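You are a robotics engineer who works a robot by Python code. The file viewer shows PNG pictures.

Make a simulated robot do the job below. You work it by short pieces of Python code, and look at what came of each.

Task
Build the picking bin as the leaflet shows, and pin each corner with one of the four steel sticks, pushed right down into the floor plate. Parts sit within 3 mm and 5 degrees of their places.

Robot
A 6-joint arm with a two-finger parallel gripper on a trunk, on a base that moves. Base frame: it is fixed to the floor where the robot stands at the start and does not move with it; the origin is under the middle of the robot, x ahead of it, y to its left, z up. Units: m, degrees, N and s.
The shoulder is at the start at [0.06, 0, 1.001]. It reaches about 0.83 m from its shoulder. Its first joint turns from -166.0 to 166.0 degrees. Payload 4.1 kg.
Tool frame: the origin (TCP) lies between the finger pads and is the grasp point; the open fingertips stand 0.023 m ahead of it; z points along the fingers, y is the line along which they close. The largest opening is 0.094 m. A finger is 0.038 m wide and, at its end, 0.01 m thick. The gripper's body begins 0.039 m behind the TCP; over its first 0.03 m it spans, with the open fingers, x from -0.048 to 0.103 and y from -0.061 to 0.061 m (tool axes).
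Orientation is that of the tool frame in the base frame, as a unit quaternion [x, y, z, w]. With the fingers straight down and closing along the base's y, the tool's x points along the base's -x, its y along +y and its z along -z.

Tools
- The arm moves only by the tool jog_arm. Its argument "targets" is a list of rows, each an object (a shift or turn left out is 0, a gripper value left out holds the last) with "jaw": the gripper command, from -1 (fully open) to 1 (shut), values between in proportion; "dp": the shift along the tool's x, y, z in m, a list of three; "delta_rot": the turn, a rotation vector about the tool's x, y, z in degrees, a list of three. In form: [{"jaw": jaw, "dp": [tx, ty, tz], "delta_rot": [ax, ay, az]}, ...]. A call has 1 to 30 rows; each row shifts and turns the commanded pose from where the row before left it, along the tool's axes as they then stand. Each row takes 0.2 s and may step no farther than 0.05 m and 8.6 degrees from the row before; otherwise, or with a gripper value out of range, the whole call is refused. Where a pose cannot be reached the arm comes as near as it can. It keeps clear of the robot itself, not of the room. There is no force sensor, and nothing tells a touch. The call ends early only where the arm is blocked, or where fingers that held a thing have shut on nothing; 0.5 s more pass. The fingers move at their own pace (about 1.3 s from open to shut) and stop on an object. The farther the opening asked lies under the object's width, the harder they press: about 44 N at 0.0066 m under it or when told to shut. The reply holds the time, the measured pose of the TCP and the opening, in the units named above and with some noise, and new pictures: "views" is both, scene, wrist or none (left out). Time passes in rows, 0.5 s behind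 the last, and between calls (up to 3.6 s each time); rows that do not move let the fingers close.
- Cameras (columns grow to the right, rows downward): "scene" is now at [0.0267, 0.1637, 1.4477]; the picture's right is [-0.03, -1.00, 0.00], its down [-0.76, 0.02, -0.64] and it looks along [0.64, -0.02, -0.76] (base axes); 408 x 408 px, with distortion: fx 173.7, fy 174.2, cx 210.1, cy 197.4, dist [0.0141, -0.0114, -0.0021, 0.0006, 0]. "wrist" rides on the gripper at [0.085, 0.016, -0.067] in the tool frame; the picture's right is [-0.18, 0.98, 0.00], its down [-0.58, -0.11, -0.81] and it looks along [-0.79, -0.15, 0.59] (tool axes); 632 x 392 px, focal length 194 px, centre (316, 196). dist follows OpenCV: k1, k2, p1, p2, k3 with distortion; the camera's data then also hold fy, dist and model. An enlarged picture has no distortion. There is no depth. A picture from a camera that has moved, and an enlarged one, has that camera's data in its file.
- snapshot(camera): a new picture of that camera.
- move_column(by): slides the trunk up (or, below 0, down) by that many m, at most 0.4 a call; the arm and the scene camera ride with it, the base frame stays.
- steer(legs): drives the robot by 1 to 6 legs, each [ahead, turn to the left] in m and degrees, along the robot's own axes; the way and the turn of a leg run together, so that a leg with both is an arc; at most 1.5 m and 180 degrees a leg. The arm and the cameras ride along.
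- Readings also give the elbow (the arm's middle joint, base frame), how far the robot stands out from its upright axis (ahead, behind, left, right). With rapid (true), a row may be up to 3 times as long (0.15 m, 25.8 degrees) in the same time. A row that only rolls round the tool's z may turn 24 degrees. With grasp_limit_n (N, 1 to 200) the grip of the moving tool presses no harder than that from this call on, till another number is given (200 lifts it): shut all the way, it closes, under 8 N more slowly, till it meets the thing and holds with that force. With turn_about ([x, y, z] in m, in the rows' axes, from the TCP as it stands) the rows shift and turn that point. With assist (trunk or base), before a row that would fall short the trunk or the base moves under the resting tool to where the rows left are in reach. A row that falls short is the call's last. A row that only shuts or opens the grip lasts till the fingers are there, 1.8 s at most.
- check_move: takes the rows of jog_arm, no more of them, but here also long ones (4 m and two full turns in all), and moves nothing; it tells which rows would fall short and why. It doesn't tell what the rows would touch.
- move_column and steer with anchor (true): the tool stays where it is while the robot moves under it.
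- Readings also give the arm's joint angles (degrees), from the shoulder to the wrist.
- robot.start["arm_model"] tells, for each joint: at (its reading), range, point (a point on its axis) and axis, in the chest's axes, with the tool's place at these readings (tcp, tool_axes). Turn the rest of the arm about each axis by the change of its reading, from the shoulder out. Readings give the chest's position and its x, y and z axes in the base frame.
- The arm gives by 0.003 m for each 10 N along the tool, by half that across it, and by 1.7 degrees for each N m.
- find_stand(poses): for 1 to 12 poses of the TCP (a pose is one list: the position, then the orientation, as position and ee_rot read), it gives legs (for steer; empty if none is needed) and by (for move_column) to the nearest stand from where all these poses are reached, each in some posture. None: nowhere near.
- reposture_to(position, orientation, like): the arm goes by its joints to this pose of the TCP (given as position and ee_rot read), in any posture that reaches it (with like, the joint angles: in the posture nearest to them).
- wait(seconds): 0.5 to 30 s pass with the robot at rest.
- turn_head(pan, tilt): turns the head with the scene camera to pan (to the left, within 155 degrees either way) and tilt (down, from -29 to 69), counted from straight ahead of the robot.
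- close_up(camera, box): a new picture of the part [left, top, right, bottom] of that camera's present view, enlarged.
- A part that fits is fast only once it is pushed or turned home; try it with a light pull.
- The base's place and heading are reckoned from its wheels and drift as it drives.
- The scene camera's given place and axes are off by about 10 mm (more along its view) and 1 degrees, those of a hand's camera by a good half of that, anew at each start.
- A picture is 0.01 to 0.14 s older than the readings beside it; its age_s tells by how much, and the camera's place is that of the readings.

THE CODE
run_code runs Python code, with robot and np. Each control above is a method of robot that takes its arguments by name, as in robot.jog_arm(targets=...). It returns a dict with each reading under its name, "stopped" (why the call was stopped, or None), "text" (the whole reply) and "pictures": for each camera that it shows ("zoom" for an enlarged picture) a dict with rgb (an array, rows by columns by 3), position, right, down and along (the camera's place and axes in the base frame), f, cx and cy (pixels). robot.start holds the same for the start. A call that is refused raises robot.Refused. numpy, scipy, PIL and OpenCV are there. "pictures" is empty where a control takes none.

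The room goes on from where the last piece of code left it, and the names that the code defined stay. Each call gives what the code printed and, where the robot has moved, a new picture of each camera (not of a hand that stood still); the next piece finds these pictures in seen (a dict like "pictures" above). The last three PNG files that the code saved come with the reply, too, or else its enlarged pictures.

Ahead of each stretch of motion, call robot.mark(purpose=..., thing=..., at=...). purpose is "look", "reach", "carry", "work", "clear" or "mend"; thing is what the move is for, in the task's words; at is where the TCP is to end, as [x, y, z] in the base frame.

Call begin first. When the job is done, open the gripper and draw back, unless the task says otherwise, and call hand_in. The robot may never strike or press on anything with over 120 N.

Request:
begin()

```text
The code runs in /workdir/runs/start0.
clock: 0.0
position: [0.3832, -0.1949, 1.0515]
ee_rot: [0.0, 1.0, 0.0, 0.0]
opening: 0.0941
joint angles: [31.2, 2.3, 0.0, 107.9, 0.0, 69.7, -31.2]
elbow: [0.1006, -0.0238, 1.3138]
trunk travel left (down, up): [-0.431, 0.159]
robot x, y, heading: [0.0017, -0.002, 0.0]
stands out: [0.434, 0.255, 0.276, 0.268]
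chest position: [0.0008, 0.0001, 1.0004]
chest axes: [[1.0, 0.0, 0.0], [0.0, 1.0, 0.0], [0.0, 0.0, 1.0]]
head pan, tilt: [-1.7, 49.9]
at 0 s; pictures: scene, wrist
```

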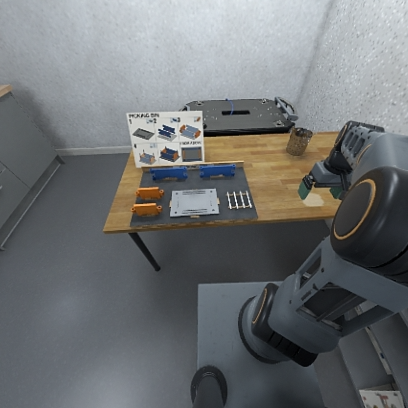

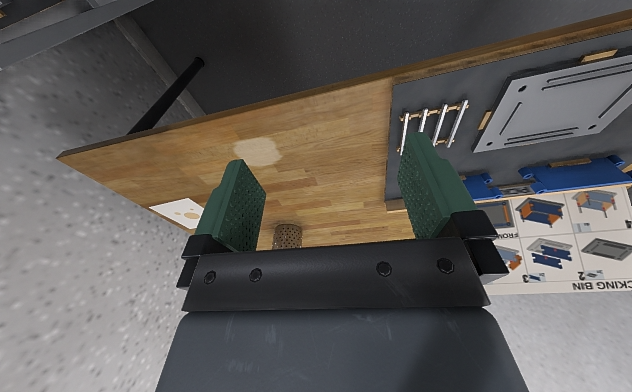

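```python
print(robot.start.keys())
print(robot.start['text'])
print(robot.start['arm_model'])
r=robot.close_up(camera='scene', box=[120,100,210,175])
print(r['text'])
r=robot.close_up(camera='scene', box=[122,150,262,235])
print({k:(v if k!='rgb' else v.shape) for k,v in r['pictures']['zoom'].items()})
print({k:(v if k!='rgb' else v.shape) for k,v in robot.start['pictures']['scene'].items()})
```

```text
dict_keys(['stopped', 'text', 'clock', 'position', 'ee_rot', 'opening', 'joint angles', 'elbow', 'trunk travel left (down, up)', 'robot x, y, heading', 'stands out', 'chest position', 'chest axes', 'head pan, tilt', 'pictures', 'arm_model'])
clock: 0.0
position: [0.3832, -0.1949, 1.0515]
ee_rot: [0.0, 1.0, 0.0, 0.0]
opening: 0.0941
joint angles: [31.2, 2.3, 0.0, 107.9, 0.0, 69.7, -31.2]
elbow: [0.1006, -0.0238, 1.3138]
trunk travel left (down, up): [-0.431, 0.159]
robot x, y, heading: [0.0017, -0.002, 0.0]
stands out: [0.434, 0.255, 0.276, 0.268]
chest position: [0.0008, 0.0001, 1.0004]
chest axes: [[1.0, 0.0, 0.0], [0.0, 1.0, 0.0], [0.0, 0.0, 1.0]]
head pan, tilt: [-1.7, 49.9]
{'at': [31.2, 2.35, 0.0, 107.93, 0.0, 69.72, -31.2], 'range': [[-164.0, 164.0], [-84.0, 118.0], [0.0, 0.0], [2.0, 147.0], [-164.0, 164.0], [-115.0, 115.0], [-172.0, 172.0]], 'point': [[0.06, 0.0, -0.1608], [0.06, 0.0, 0.0001], [0.0633, -0.002, 0.0936], [0.1019, -0.0254, 0.3105], [0.1992, -0.0843, 0.3071], [0.3829, -0.1956, 0.2277], [0.3829, -0.1956, 0.1577]], 'axis': [[0.0, 0.0, -1.0], [0.518, 0.8554, 0.0], [0.0, 0.0, 0.0], [0.518, 0.8554, 0.0], [0.8024, -0.4859, -0.3466], [0.518, 0.8554, -0.0001], [0.0, -0.0001, -1.0]], 'slides': [False, False, False, False, False, False, False], 'tcp': [0.3829, -0.1956, 0.0507], 'tool_axes': [[-1.0, -0.0001, 0.0], [-0.0001, 1.0, -0.0001], [0.0, -0.0001, -1.0]]}
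4.54 times; it has an f, cx and cy of its own
{'position': array([0.0267, 0.1637, 1.4477]), 'right': array([-0.0305, -0.9995,  0.    ]), 'down': array([-0.7643,  0.0233, -0.6444]), 'along': array([ 0.6441, -0.0197, -0.7647]), 'f': 506.9, 'cx': 256.6, 'cy': 218.0, 'age_s': 0.024, 'rgb': (408, 408, 3)}
{'position': array([0.0267, 0.1637, 1.4477]), 'right': array([-0.0305, -0.9995,  0.    ]), 'down': array([-0.7643,  0.0233, -0.6444]), 'along': array([ 0.6441, -0.0197, -0.7647]), 'f': 173.7, 'cx': 210.1, 'cy': 197.4, 'fy': 174.2, 'dist': array([ 0.0141, -0.0114, -0.0021,  0.0006,  0.    ]), 'model': 'radial', 'age_s': 0.024, 'rgb': (408, 408, 3)}
at 0 s; pictures: 002_zoom.png, 003_zoom.png
```

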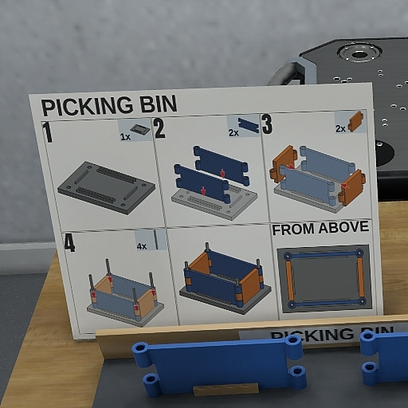

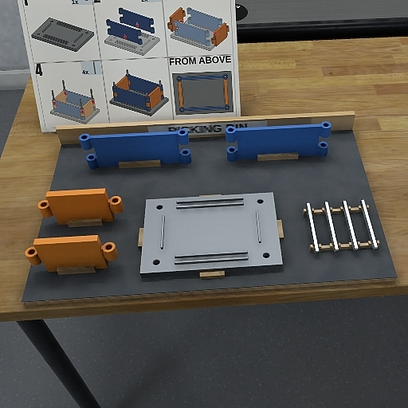

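```python
from PIL import Image
import cv2
def zoom(cam, box, name=None, scale=2):
    r=robot.close_up(camera=cam, box=box)
    p=r['pictures']['zoom']
    if name:
        im=Image.fromarray(p['rgb']); im=im.resize((im.width*scale, im.height*scale), Image.LANCZOS); im.save(name)
    return p
z1=zoom('scene',[153,116,183,146],'a1.png')
z2=zoom('scene',[175,114,205,144],'a2.png')
z3=zoom('scene',[130,138,162,170],'a3.png')
```

```text
at 0 s; pictures: a1.png, a2.png, a3.png
```

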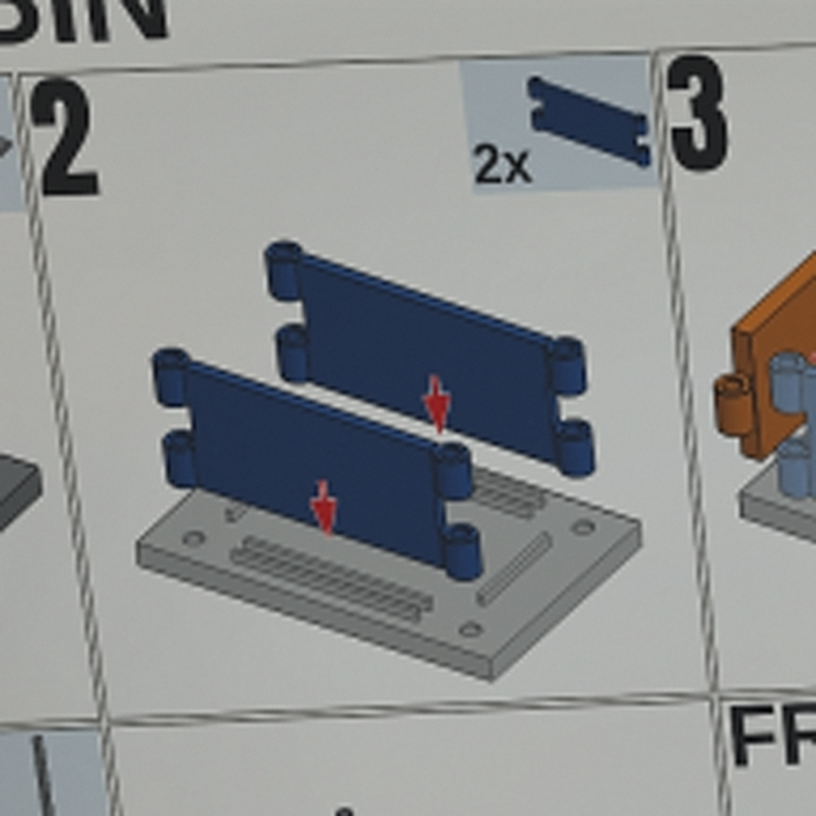

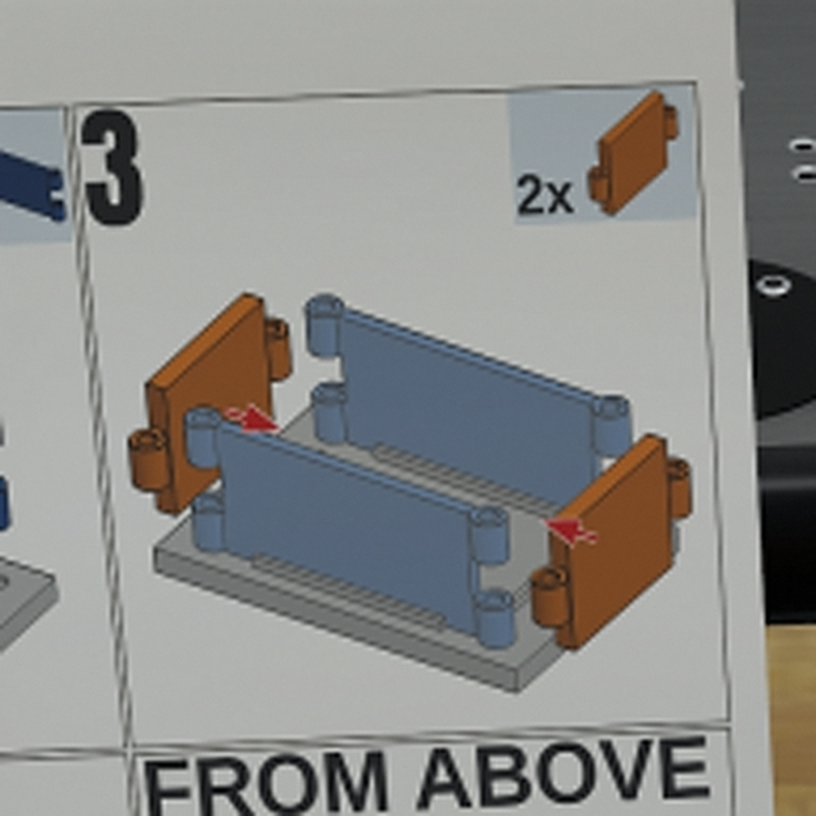

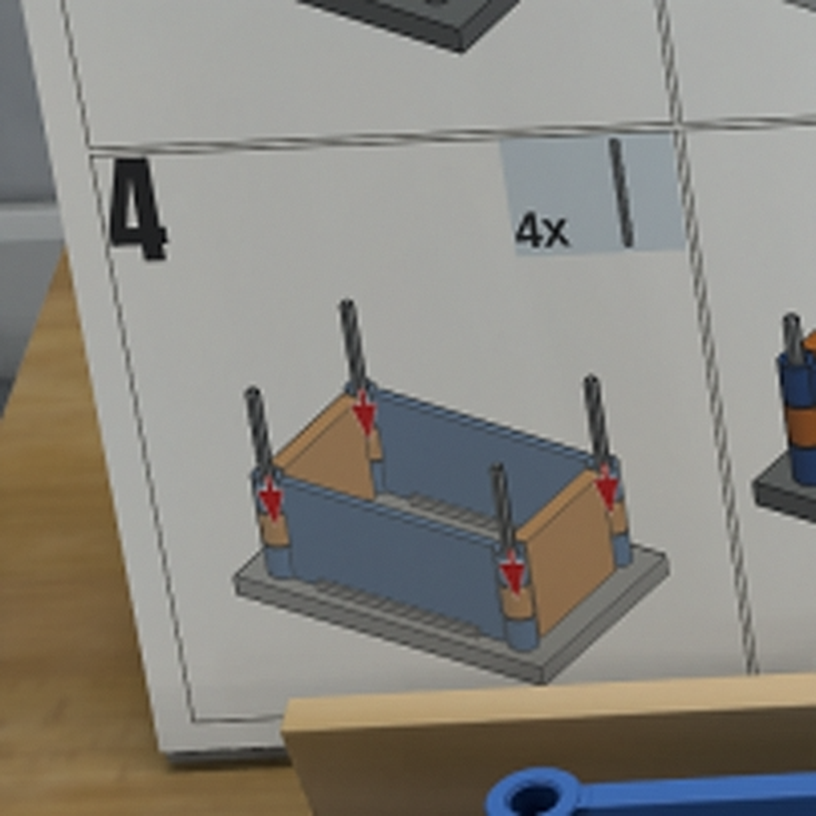

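```python
z1=zoom('scene',[154,140,184,170],'a1.png')
z2=zoom('scene',[177,140,207,170],'a2.png')
z3=zoom('scene',[162,172,226,236],'a3.png')
```

```text
at 0 s; pictures: a1.png, a2.png, a3.png
```

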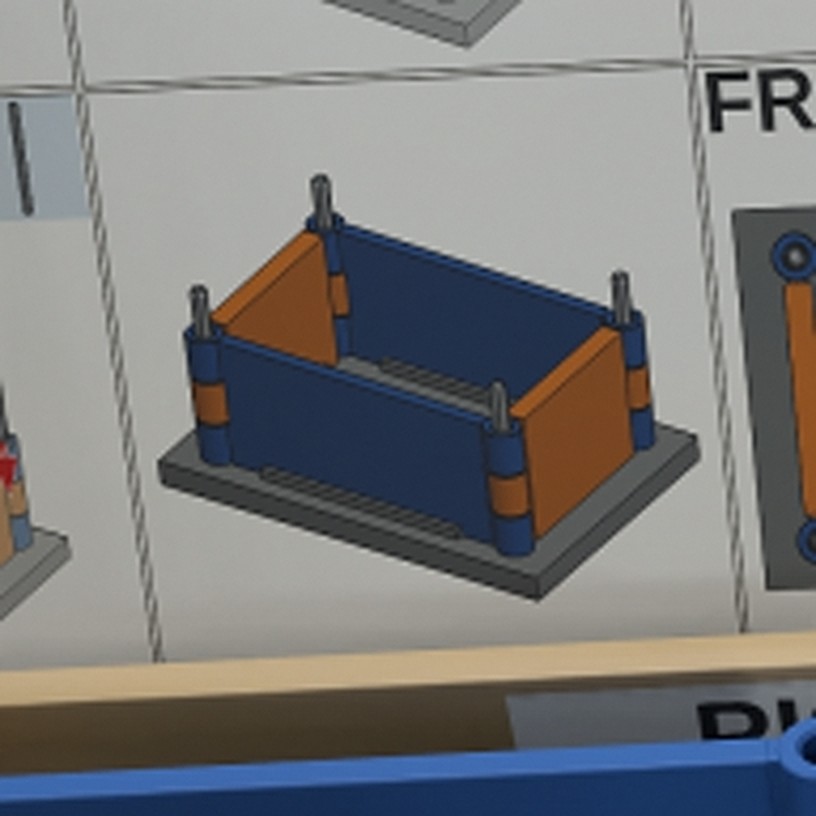

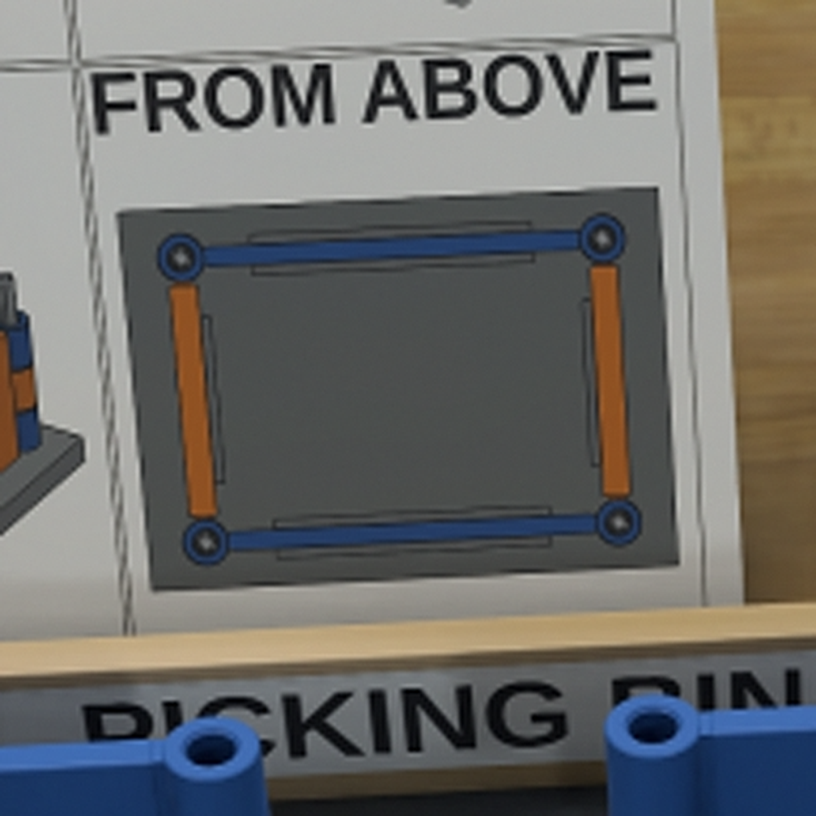

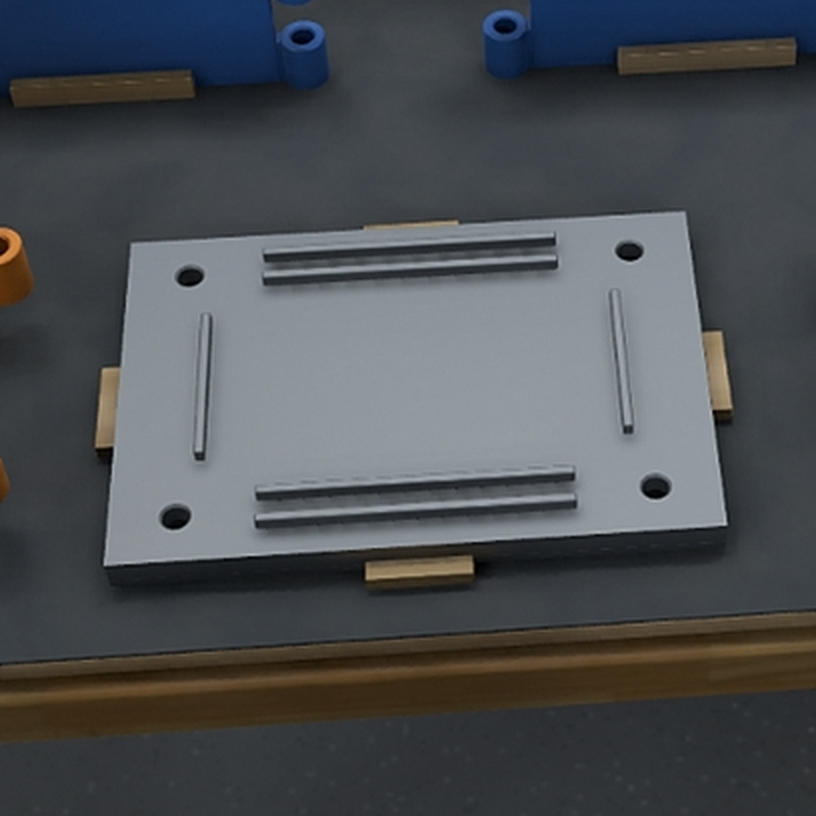

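```python
z1=zoom('scene',[126,178,170,222],'a1.png')
z2=zoom('scene',[146,150,194,198],'a2.png')
z3=zoom('scene',[218,180,258,220],'a3.png')
```

```text
at 0 s; pictures: a1.png, a2.png, a3.png
```

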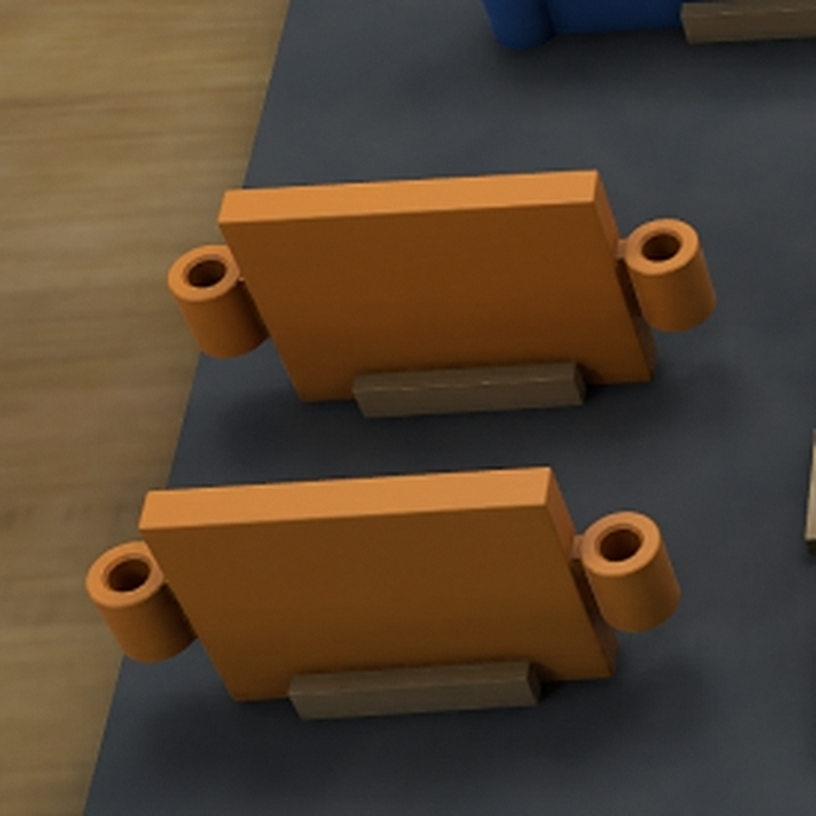

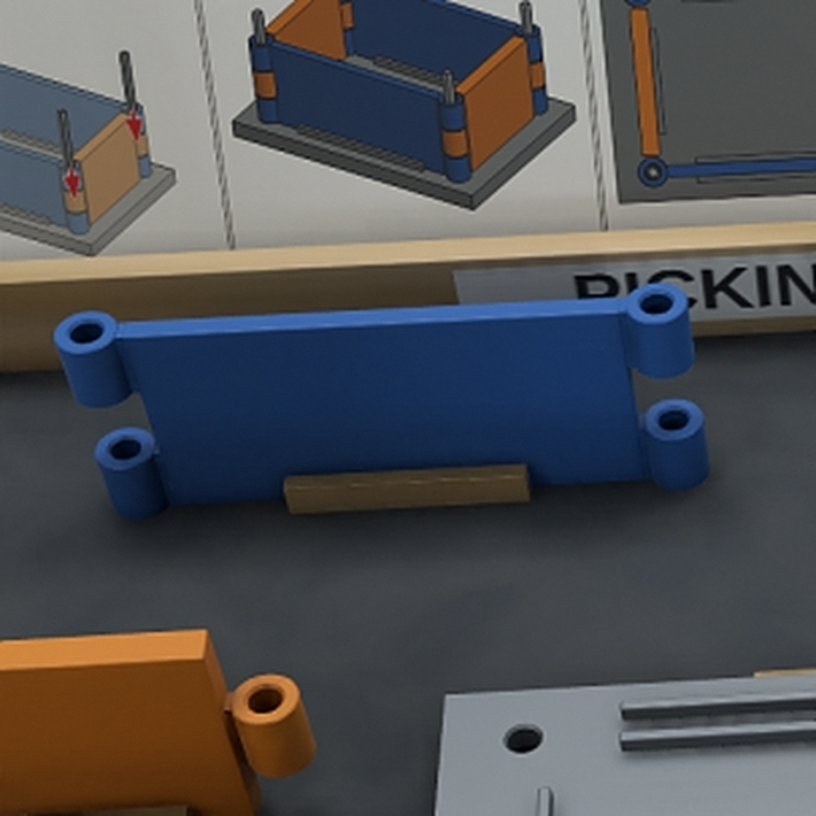

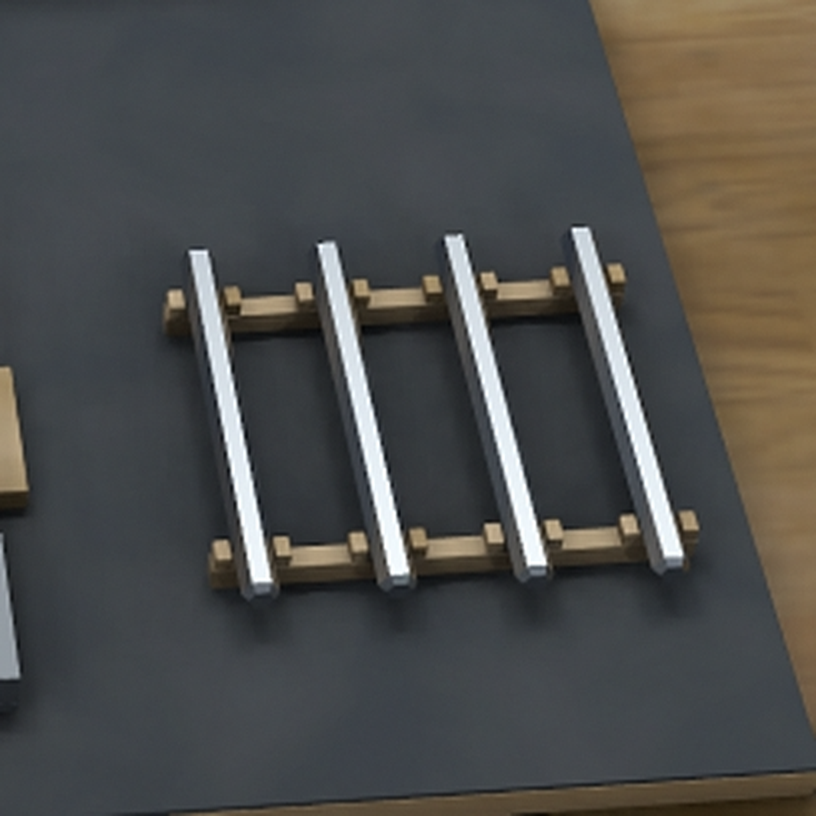

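```python
z1=zoom('wrist',[390,85,480,175],'a1.png')
print({k:(v if k!='rgb' else v.shape) for k,v in z1.items()})
z2=zoom('wrist',[465,40,632,170],'a2.png')
print({k:(v if k!='rgb' else v.shape) for k,v in z2.items()})
z3=zoom('scene',[224,198,240,214],'a3.png')
print({k:(v if k!='rgb' else v.shape) for k,v in z3.items()})
print({k:(v if k!='rgb' else v.shape) for k,v in robot.start['pictures']['wrist'].items()})
r=robot.snapshot(camera='wrist'); print(r.keys()); print(r['text'])
```

```text
{'position': array([ 0.2991, -0.1785,  1.1187]), 'right': array([ 1.838e-01,  9.829e-01, -6.000e-04]), 'down': array([ 0.5834, -0.1086,  0.8049]), 'along': array([ 0.7912, -0.1484, -0.5934]), 'f': 846.8, 'cx': -202.3, 'cy': 483.5, 'age_s': 0.031, 'rgb': (392, 632, 3)}
{'position': array([ 0.2991, -0.1785,  1.1187]), 'right': array([ 1.838e-01,  9.829e-01, -6.000e-04]), 'down': array([ 0.5834, -0.1086,  0.8049]), 'along': array([ 0.7912, -0.1484, -0.5934]), 'f': 586.2, 'cx': -320.9, 'cy': 470.4, 'age_s': 0.031, 'rgb': (392, 632, 3)}
{'position': array([0.0267, 0.1637, 1.4477]), 'right': array([-0.0305, -0.9995,  0.    ]), 'down': array([-0.7643,  0.0233, -0.6444]), 'along': array([ 0.6441, -0.0197, -0.7647]), 'f': 2318.9, 'cx': -88.7, 'cy': 89.8, 'age_s': 0.024, 'rgb': (408, 408, 3)}
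{'position': array([ 0.2991, -0.1785,  1.1187]), 'right': array([ 1.838e-01,  9.829e-01, -6.000e-04]), 'down': array([ 0.5834, -0.1086,  0.8049]), 'along': array([ 0.7912, -0.1484, -0.5934]), 'f': 194.4, 'cx': 316.0, 'cy': 196.0, 'age_s': 0.031, 'rgb': (392, 632, 3)}
dict_keys(['stopped', 'text', 'taken', 'pictures'])
taken
at 0 s; pictures: a1.png, a2.png, a3.png
```

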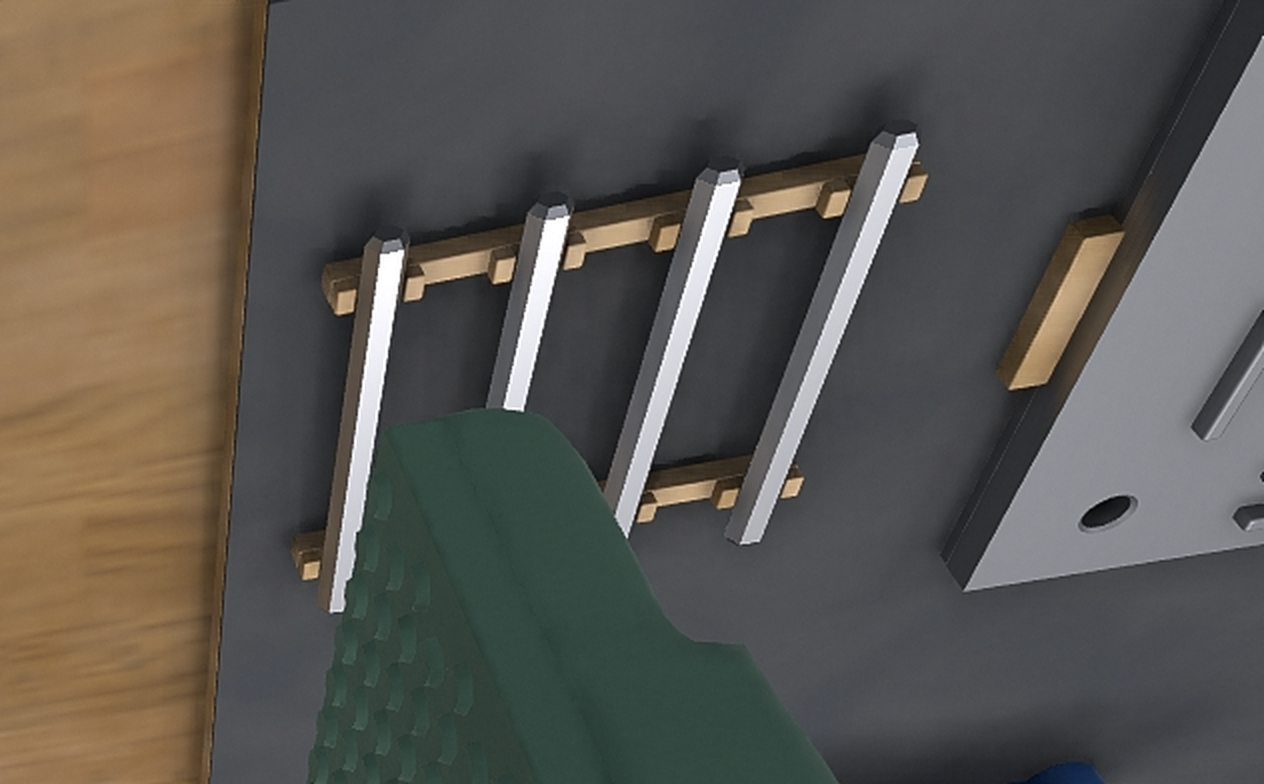

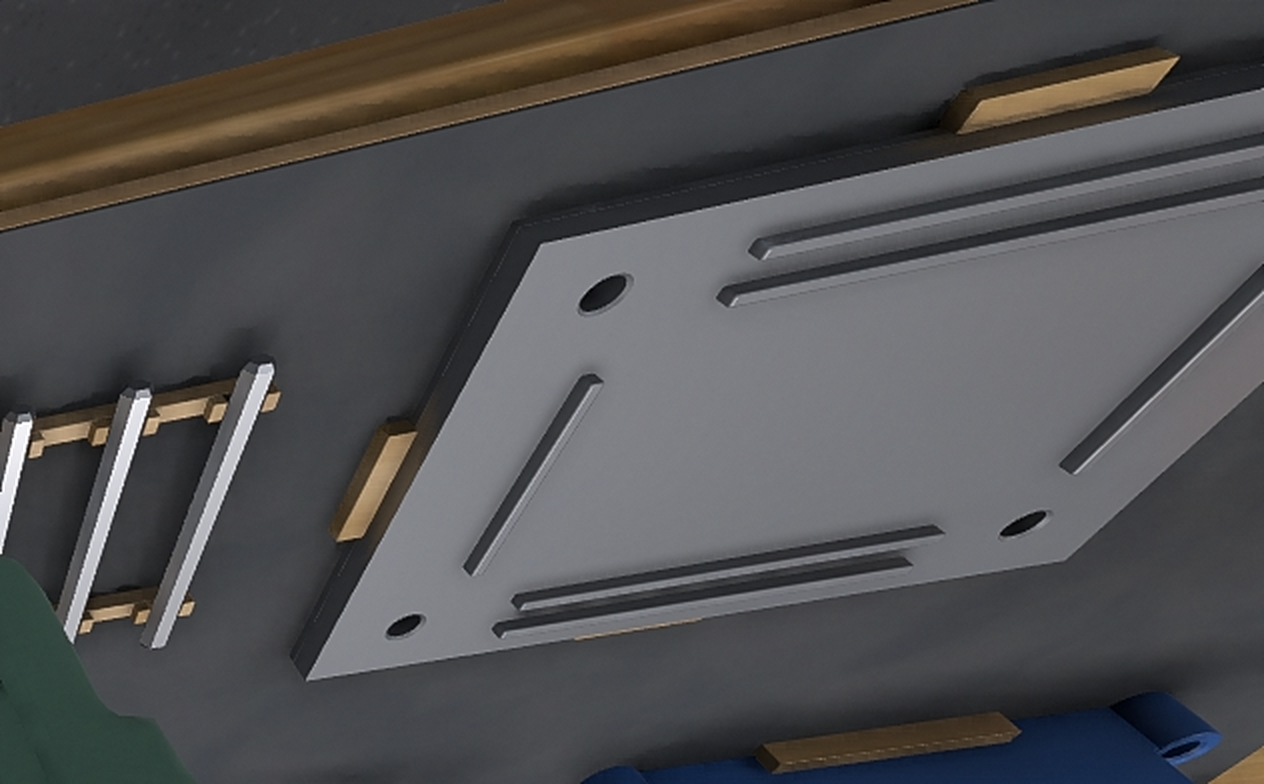

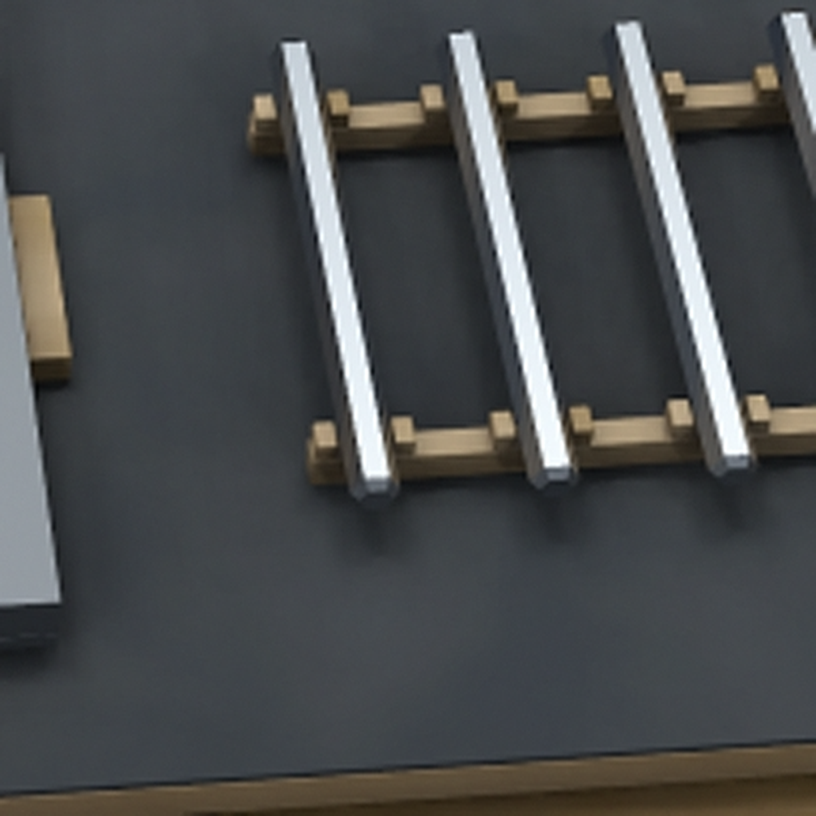

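```python
from scipy.spatial.transform import Rotation as Rot, Slerp
from scipy.optimize import least_squares
np.set_printoptions(precision=4, suppress=True, linewidth=150)
def ray(p,u,v,scale=1):
    # u,v in continuous coords of the scaled picture
    u=u/scale; v=v/scale
    d=np.array(p['right'])*(u-p['cx'])/p['f']+np.array(p['down'])*(v-p['cy'])/p.get('fy',p['f'])+np.array(p['along'])
    return np.array(p['position'],float), d/np.linalg.norm(d)
def tri(rays):
    A=np.zeros((3,3)); b=np.zeros(3)
    for o,d in rays:
        M=np.eye(3)-np.outer(d,d); A+=M; b+=M@o
    x=np.linalg.solve(A,b)
    return x,[float(np.linalg.norm(np.cross(x-o,d))) for o,d in rays]
def onz(r,z):
    o,d=r; return o+d*(z-o[2])/d[2]
w_st=z1; w_pl=z2; s_st2=z3
s_pl=zoom('scene',[162,172,226,236])
s_st=zoom('scene',[218,180,258,220])
s_or=zoom('scene',[126,178,170,222])
s_b1=zoom('scene',[146,150,194,198])
s_b2=zoom('scene',[194,148,242,196],'a1.png')
for n,a,b in [('NR',(655,486),(606,293)),('FR',(629,251),(405,627)),('FL',(189,275),(1026,525)),('cNR',(727,526),(540,243)),('cFR',(686,211),(307,680)),('cFL',(131,242),(1067,560))]:
    print(n,tri([ray(s_pl,*a,2),ray(w_pl,*b,2)]))
for n,a,b in [('s1n',(261,582),(905,140)),('s2n',(400,573),(728,177)),('s3n',(537,565),(554,211)),('s4n',(673,556),(391,245)),('s1f',(198,251),(748,543)),('s4f',(581,228),(336,611))]:
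    print(n,tri([ray(s_st,*a,2),ray(w_st,*b,2)]))
w_b=zoom('wrist',[455,140,632,230],'a2.png')
```

```text
NR (array([0.5138, 0.1336, 0.7786]), [0.0023723647063905, 0.00237236470639041])
FR (array([0.6317, 0.1388, 0.7786]), [0.0022452318152309876, 0.0022452318152309976])
FL (array([0.6226, 0.3165, 0.7796]), [0.0017768825553391998, 0.0017768825553390675])
cNR (array([0.4958, 0.1079, 0.778 ]), [0.002708686119077104, 0.002708686119077131])
cFR (array([0.6513, 0.1146, 0.7801]), [0.0018515479082122747, 0.0018515479082121423])
cFL (array([0.6405, 0.3415, 0.7804]), [0.001683841237345281, 0.001683841237344939])
s1n (array([0.5202, 0.0496, 0.7786]), [0.001931333607975007, 0.001931333607974984])
s2n (array([0.5217, 0.0168, 0.779 ]), [0.0020136741648668793, 0.0020136741648670406])
s3n (array([ 0.5238, -0.016 ,  0.7779]), [0.0019492104327698758, 0.00194921043276999])
s4n (array([ 0.5253, -0.0484,  0.7781]), [0.0019959496764138354, 0.0019959496764140163])
s1f (array([0.6243, 0.0542, 0.7795]), [0.002405960445693223, 0.0024059604456930293])
s4f (array([ 0.6285, -0.0438,  0.78  ]), [0.002261536128713397, 0.002261536128713306])
at 0 s; pictures: a1.png, a2.png
```

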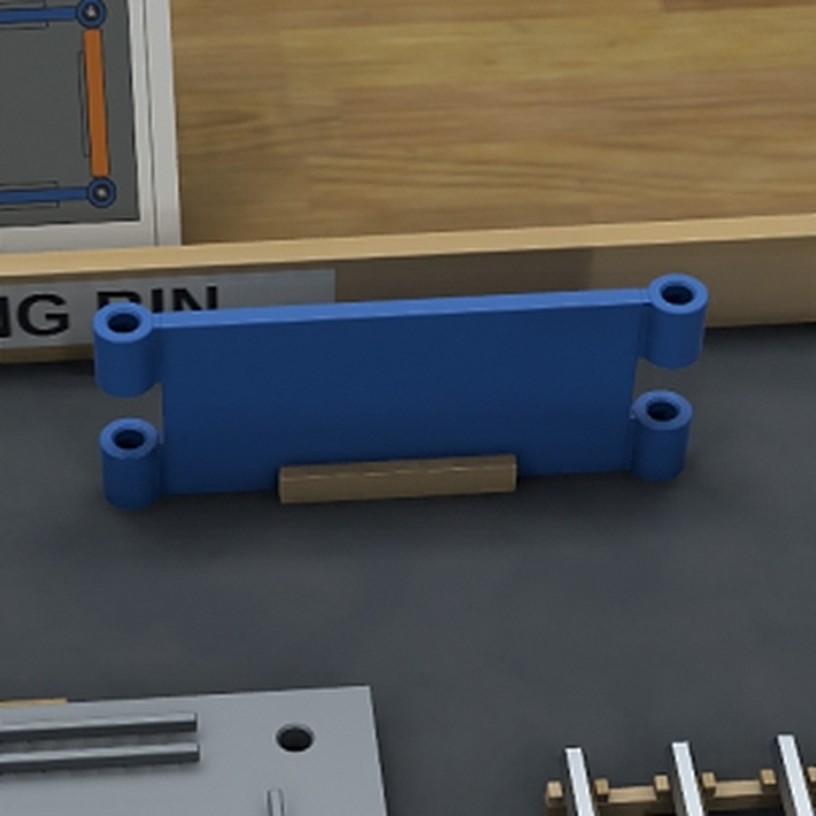

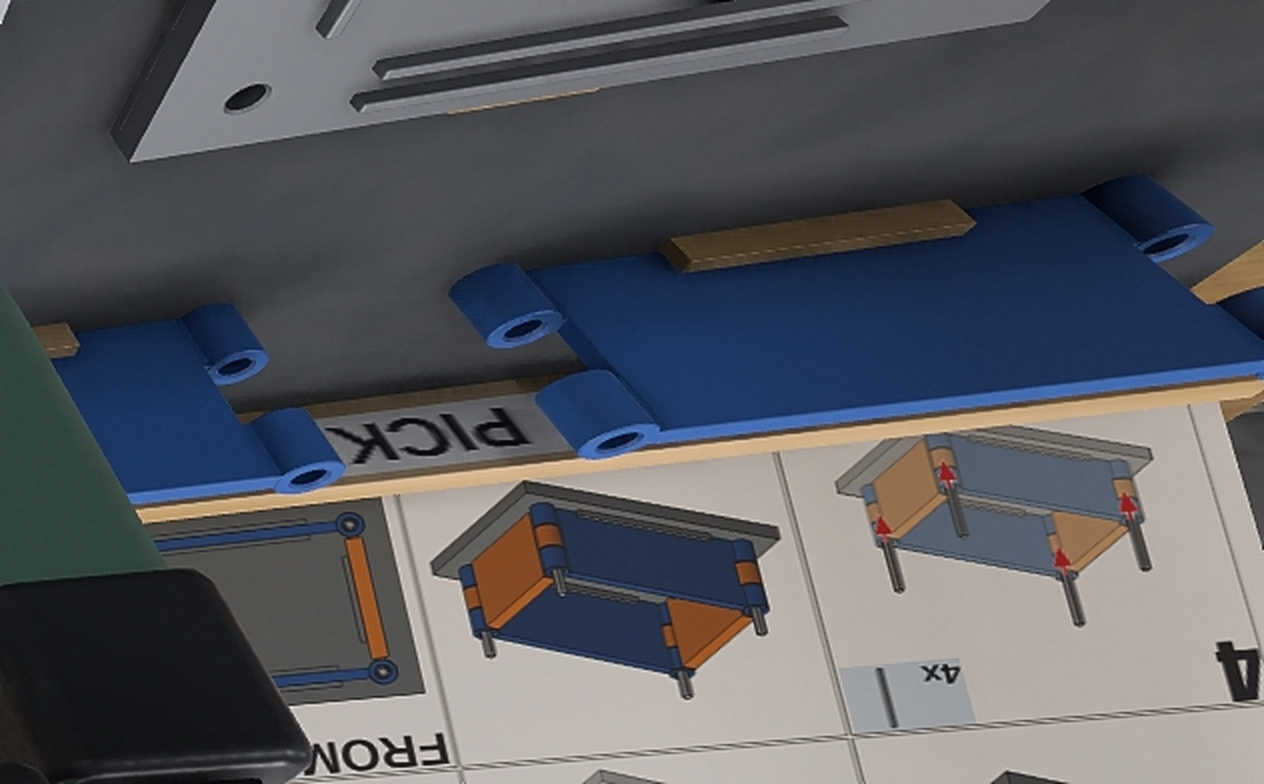

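```python
for n,s,a,b in [('B1 R top',s_b1,(657,303),(618,441)),('B1 R low',s_b1,(673,419),(524,328)),('B1 L low',s_b1,(125,449),(1171,243)),('B2 L top',s_b2,(123,322),(311,477)),('B2 L low',s_b2,(128,439),(236,367))]:
    print(n,tri([ray(s,*a,2),ray(w_b,*b,2)]))
print('B1L',onz(ray(s_b1,86,331,2),0.838))
print('B2R',onz(ray(s_b2,678,294,2),0.838))
for n,a in [('O1',(224,191)),('O1',(597,170)),('O1',(595,202)),('O1',(219,224)),('O2',(146,492)),('O2',(551,467)),('O2',(547,504)),('O2',(139,531))]:
    print(n,onz(ray(s_or,*a,2),0.838))
for n,a in [('O1b',(304,402)),('O1b',(651,380)),('O2b',(236,701)),('O2b',(613,676))]:
    print(n,onz(ray(s_or,*a,2),0.764))
for n,a in [('O1h',(206,271)),('O1h',(661,246)),('O2h',(127,574)),('O2h',(620,543))]:
    print(n,onz(ray(s_or,*a,2),0.813))
am=robot.start['arm_model']
def fk(q,chest=np.array([0.0008,0.0001,1.0004])):
    T=np.eye(4); pts=[]
    for i in range(7):
        a=np.array(am['axis'][i]); p=np.array(am['point'][i])
        pts.append((T@np.r_[p,1])[:3]+chest)
        if np.linalg.norm(a)<0.5: continue
        R=Rot.from_rotvec(a/np.linalg.norm(a)*np.radians(q[i]-am['at'][i])).as_matrix()
        M=np.eye(4); M[:3,:3]=R; M[:3,3]=p-R@p
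        T=T@M
    return (T@np.r_[am['tcp'],1])[:3]+chest, T[:3,:3]@np.array(am['tool_axes']).T, pts
print(fk(am['at']))
z=zoom('scene',[280,100,408,260],'a1.png')
z=zoom('scene',[100,80,300,240],'a2.png')
z=zoom('wrist',[160,110,520,330],'a3.png')
```

```text
B1 R top (array([0.7531, 0.2777, 0.8374]), [0.0013649175373531726, 0.0013649175373532157])
B1 R low (array([0.7526, 0.2779, 0.7882]), [0.0010419612324882822, 0.0010419612324880344])
B1 L low (array([0.742 , 0.4547, 0.7898]), [0.0011051270347339453, 0.0011051270347339917])
B2 L top (array([0.7569, 0.1891, 0.8376]), [0.0013044491129949461, 0.0013044491129949917])
B2 L low (array([0.7569, 0.1894, 0.7881]), [0.001414820001260943, 0.0014148200012609603])
B1L [0.7424 0.455  0.838 ]
B2R [0.7628 0.012  0.838 ]
O1 [0.6075 0.4916 0.838 ]
O1 [0.6121 0.3965 0.838 ]
O1 [0.6007 0.3951 0.838 ]
O1 [0.5959 0.4902 0.838 ]
O2 [0.509 0.487 0.838]
O2 [0.5137 0.3916 0.838 ]
O2 [0.5025 0.3907 0.838 ]
O2 [0.4973 0.4857 0.838 ]
O1b [0.5977 0.4908 0.764 ]
O1b [0.6027 0.3969 0.764 ]
O2b [0.4991 0.4864 0.764 ]
O2b [0.5039 0.3918 0.764 ]
O1h [0.6025 0.503  0.813 ]
O1h [0.6077 0.3846 0.813 ]
O2h [0.5035 0.4985 0.813 ]
O2h [0.5093 0.38   0.813 ]
(array([ 0.3837, -0.1955,  1.0511]), array([[-1.    , -0.0001,  0.    ],
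       [-0.0001,  1.    , -0.0001],
       [ 0.    , -0.0001, -1.    ]]), [array([0.0608, 0.0001, 0.8396]), array([0.0608, 0.0001, 1.0005]), array([ 0.0641, -0.0019,  1.094 ]), array([ 0.1027, -0.0253,  1.3109]), array([ 0.2   , -0.0842,  1.3075]), array([ 0.3837, -0.1955,  1.2281]), array([ 0.3837, -0.1955,  1.1581])])
at 0 s; pictures: a1.png, a2.png, a3.png
```

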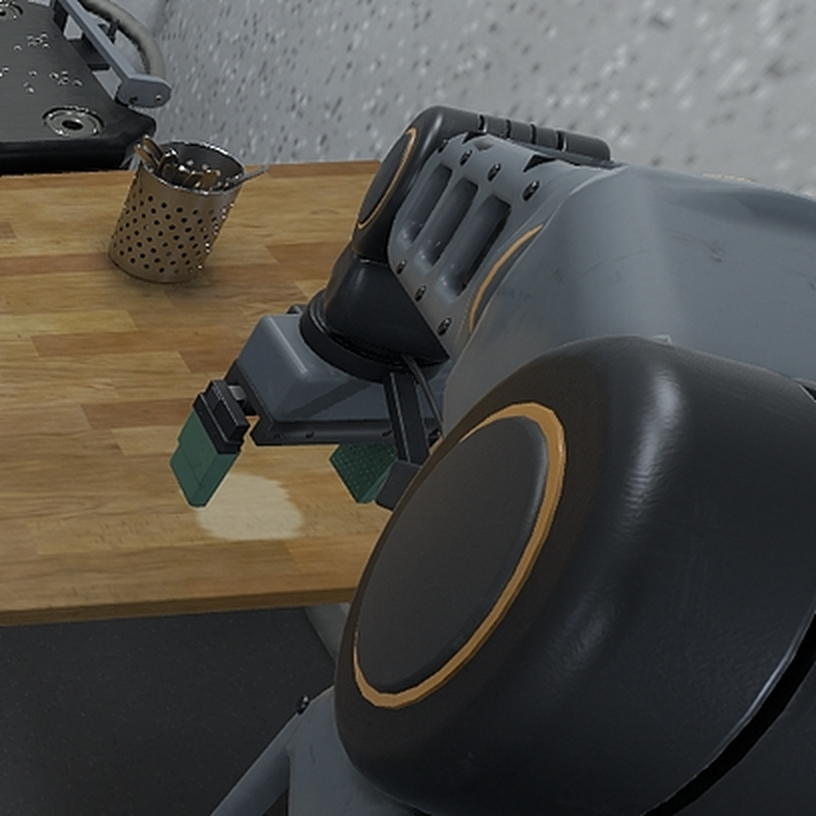

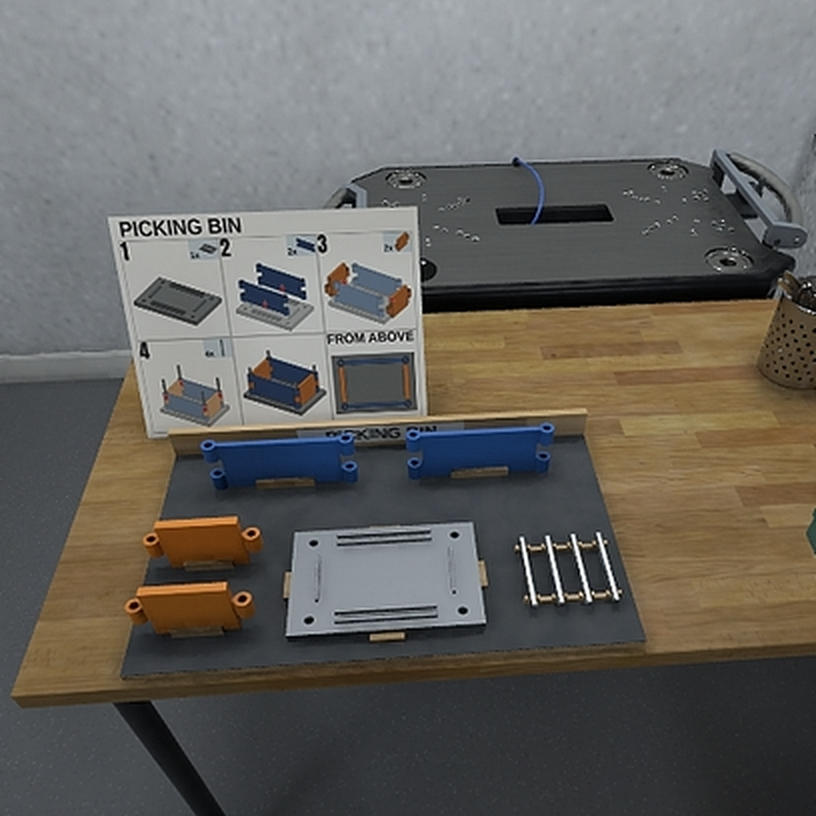

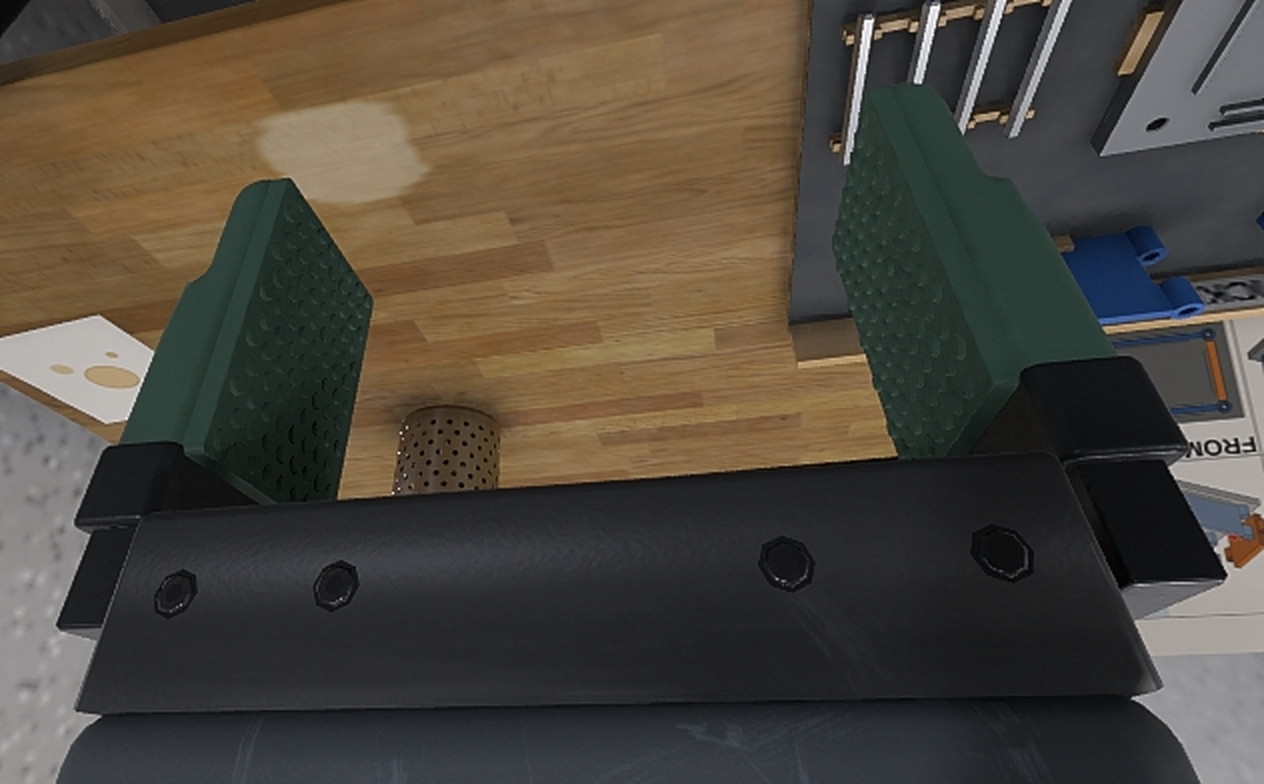

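```python
YAW=2.7
def Rz(a): return Rot.from_euler('z',a,degrees=True).as_matrix()
def Ry(a): return Rot.from_euler('y',a,degrees=True).as_matrix()
def Rx(a): return Rot.from_euler('x',a,degrees=True).as_matrix()
R0=np.diag([-1.,1,-1])
def ori(yaw,pitch=0):  # pitch>0: fingers point back toward -x (before yaw)
    return Rz(yaw)@Ry(pitch)@R0
lo=np.array([r[0] for r in am['range']]); hi=np.array([r[1] for r in am['range']]); idx=[0,1,3,4,5,6]
def ik(p,R,chest,q0=None):
    if q0 is None:
        az=-np.degrees(np.arctan2(p[1]-chest[1],p[0]-chest[0]-0.06)); q0=np.array([az,30,0,100,0,60,0.])
    def f(x):
        q=np.zeros(7); q[idx]=x
        pp,RR,_=fk(q,chest)
        return np.r_[(pp-p)*10,Rot.from_matrix(RR@R.T).as_rotvec()]
    s=least_squares(f,np.clip(q0[idx],lo[idx]+.1,hi[idx]-.1),bounds=(lo[idx],hi[idx]))
    q=np.zeros(7); q[idx]=s.x
    return q,np.linalg.norm(s.fun)
def segd(a,b,c,d):
    t=np.linspace(0,1,40)[:,None]
    P=a+(b-a)*t; Q=c+(d-c)*t
    return np.min(np.linalg.norm(P[:,None]-Q[None],axis=2))
H={'NR':np.array([.5138,.1336]),'FR':np.array([.6317,.1388]),'FL':np.array([.6226,.3165]),'NL':np.array([.505,.311])}
keys=[('B2',[.76,.1005,.828],ori(92.7),None),('B1',[.748,.366,.87],ori(92.7),None),('near',[.509,.222,.843],ori(92.7),['NR','NL']),('far',[.627,.228,.843],ori(92.7),['FR','FL']),
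('O1',[.604,.443,.828],ori(92.7),None),('OL',[.564,.314,.843],ori(2.7),['NL','FL']),('OR',[.572,.136,.843],ori(2.7),['NR','FR']),
('s4',[.625,-.044,.795],ori(2.7,45),None),
('NR',[.514,.12,.96],ori(92.7,-45),['NR']),('NRd',[.514,.12,.88],ori(92.7,-45),['NR']),('FR',[.632,.125,.96],ori(92.7,-45),['FR']),
('NL',[.505,.325,.96],ori(-87.3,-45),['NL']),('FL',[.623,.33,.96],ori(-87.3,-45),['FL']),
('NL+',[.505,.3,.96],ori(120,-45),['NL']),('FL+',[.623,.3,.96],ori(60,-45),['FL'])]
for bx,by,bz in [(0.18,0,1.0),(0.157,0.09,1.0),(0.14,0.15,1.0)]:
    ch=np.array([bx,by,bz]); cam=ch+np.array([0.026,0.1636,0.4473]); print('stand',ch)
    for n,p,R,ts in keys:
        q,e=ik(np.array(p),R,ch); _,_,pts=fk(q,ch)
        s=''
        for t in ts or []:
            T=np.r_[H[t],0.85]
            s+=' %s ua %.3f fa %.3f'%(t,segd(cam,T,pts[1],pts[3]),min(segd(cam,T,pts[3],pts[4]),segd(cam,T,pts[4],pts[5])))
        print('  ',n,np.round(q[idx]),round(e,3),s)
r=robot.find_stand(poses=[list(p)+list(Rot.from_matrix(R).as_quat()) for n,p,R,ts in keys[:12]]); print(r['text'])
```

```text
stand [0.18 0.   1.  ]
   B2 [-11.  45.  84.   0.  50. -82.] 0.0 
   B1 [-36.  63.  45.   0.  73. -57.] 0.0 
   near [-40.  19. 128.   0.  33. -53.] 0.0  NR ua 0.080 fa 0.073 NL ua 0.131 fa 0.097
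   far [-31.  32. 106.   0.  42. -62.] 0.0  FR ua 0.067 fa 0.071 FL ua 0.131 fa 0.117
   O1 [-51.  53.  70.   0.  57. -42.] 0.0 
   OL [-44.  32. 105.   0.  42.  41.] 0.0  NL ua 0.105 fa 0.103 FL ua 0.086 fa 0.052
   OR [-22.  20. 126.   0.  34.  20.] 0.0  NR ua 0.111 fa 0.121 FR ua 0.107 fa 0.051
   s4 [ 4. 53. 88. -5. 84. -4.] 0.0 
   NR [   1.   -1.  140.   54.   60. -130.] 0.0  NR ua 0.157 fa 0.157
   NRd [   1.   13.  142.   64.   51. -148.] 0.0  NR ua 0.154 fa 0.164
   FR [   0.   17.  116.   53.   63. -125.] 0.0  FR ua 0.155 fa 0.161
   NL [-60.  36.  85. -23.  98. 152.] 0.0  NL ua 0.046 fa 0.041
   FL [-50.  50.  61. -29. 104. 140.] 0.0  FL ua 0.033 fa 0.026
   NL+ [ -30.   14.  120.   54.   60. -124.] 0.0  NL ua 0.155 fa 0.151
   FL+ [-31.  13. 121.  78.  21. -99.] 0.0  FL ua 0.148 fa 0.112
stand [0.157 0.09  1.   ]
   B2 [ -1.  48.  80.   0.  52. -92.] 0.0 
   B1 [-27.  55.  59.   0.  66. -65.] 0.0 
   near [-24.  15. 134.   0.  31. -68.] 0.0  NR ua 0.081 fa 0.080 NL ua 0.141 fa 0.114
   far [-19.  30. 110.   0.  40. -74.] 0.0  FR ua 0.067 fa 0.078 FL ua 0.137 fa 0.130
   O1 [-42.  45.  86.   0.  49. -50.] 0.0 
   OL [-33.  27. 114.   0.  38.  30.] 0.0  NL ua 0.110 fa 0.113 FL ua 0.097 fa 0.055
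   OR [ -7.  20. 126.   0.  34.   5.] 0.0  NR ua 0.100 fa 0.126 FR ua 0.107 fa 0.062
   s4 [ 14.  58.  77. -11.  89. -11.] 0.0 
   NR [  17.    5.  132.   45.   69. -137.] 0.0  NR ua 0.140 fa 0.151
   NRd [  17.   18.  135.   51.   59. -149.] 0.0  NR ua 0.139 fa 0.172
   FR [  12.   22.  108.   46.   71. -129.] 0.0  FR ua 0.146 fa 0.161
   NL [-52.  26. 102. -28.  89. 149.] 0.0  NL ua 0.060 fa 0.054
   FL [-42.  40.  79. -33.  93. 137.] 0.0  FL ua 0.044 fa 0.043
   NL+ [ -16.   12.  123.   48.   68. -132.] 0.0  NL ua 0.157 fa 0.158
   FL+ [ -16.   11.  124.   75.   30. -106.] 0.0  FL ua 0.153 fa 0.138
stand [0.14 0.15 1.  ]
   B2 [  5.  51.  74.   0.  55. -98.] 0.0 
   B1 [-22.  53.  63.   0.  64. -71.] 0.0 
   near [-13.  15. 135.   0.  30. -80.] 0.0  NR ua 0.076 fa 0.083 NL ua 0.141 fa 0.125
   far [-10.  30. 109.   0.  41. -82.] 0.0  FR ua 0.064 fa 0.081 FL ua 0.137 fa 0.138
   O1 [-36.  41.  93.   0.  46. -57.] 0.0 
   OL [-24.  25. 117.   0.  37.  22.] 0.0  NL ua 0.109 fa 0.118 FL ua 0.103 fa 0.057
   OR [  2.  22. 123.   0.  35.  -5.] 0.0  NR ua 0.089 fa 0.126 FR ua 0.104 fa 0.071
   s4 [ 19.  64.  65. -15.  94. -17.] 0.0 
   NR [  26.   11.  125.   40.   74. -140.] 0.0  NR ua 0.128 fa 0.153
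   NRd [  26.   22.  127.   44.   64. -150.] 0.0  NR ua 0.127 fa 0.174
   FR [  19.   27.  101.   42.   77. -131.] 0.0  FR ua 0.138 fa 0.160
   NL [-45.  21. 110. -32.  84. 146.] 0.0  NL ua 0.069 fa 0.061
   FL [-36.  36.  86. -36.  88. 135.] 0.0  FL ua 0.050 fa 0.050
   NL+ [  -6.   13.  122.   43.   73. -137.] 0.0  NL ua 0.153 fa 0.158
   FL+ [  -7.   12.  123.   71.   37. -110.] 0.0  FL ua 0.154 fa 0.153
legs: [[0.0, 33.7], [0.2704, 0.0], [0.0, -33.7]]
by: -0.1
at 0 s; pictures: scene, wrist
```

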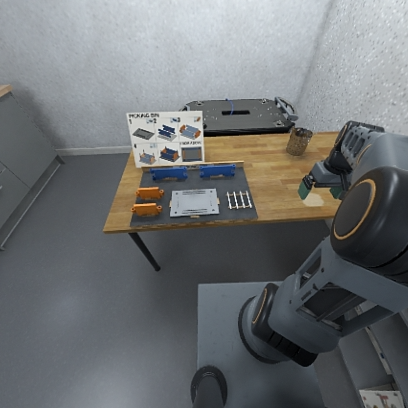

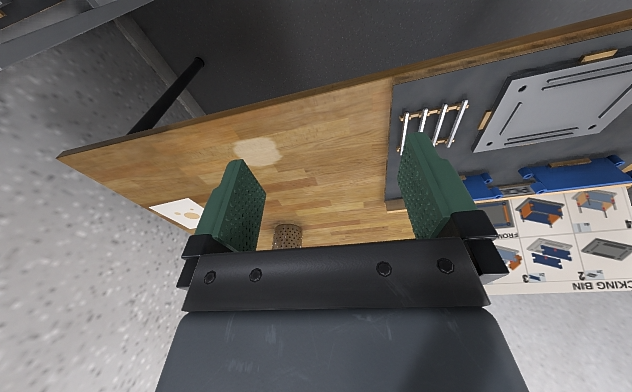

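```python
robot.mark(purpose='reach', thing='the picking bin parts on the table', at=[0.54,-0.105,1.05])
r=robot.steer(legs=[[0.097,60],[0.097,-60]])
print(r['text']); last=r
```

```text
clock: 5.7
position: [0.5432, -0.1091, 1.0513]
ee_rot: [0.006, 1.0, 0.001, 0.0]
opening: 0.0941
joint angles: [31.2, 2.3, 0.0, 107.9, 0.0, 69.7, -31.2]
elbow: [0.2634, 0.0645, 1.3121]
trunk travel left (down, up): [-0.431, 0.159]
robot x, y, heading: [0.1631, 0.0881, -0.5]
stands out: [0.434, 0.26, 0.276, 0.268]
chest position: [0.1619, 0.0891, 1.0002]
chest axes: [[0.9999, -0.0112, -0.0001], [0.0112, 0.9999, -0.0001], [0.0001, 0.0001, 1.0]]
head pan, tilt: [-1.7, 49.9]
at 6 s; pictures: scene, wrist
```

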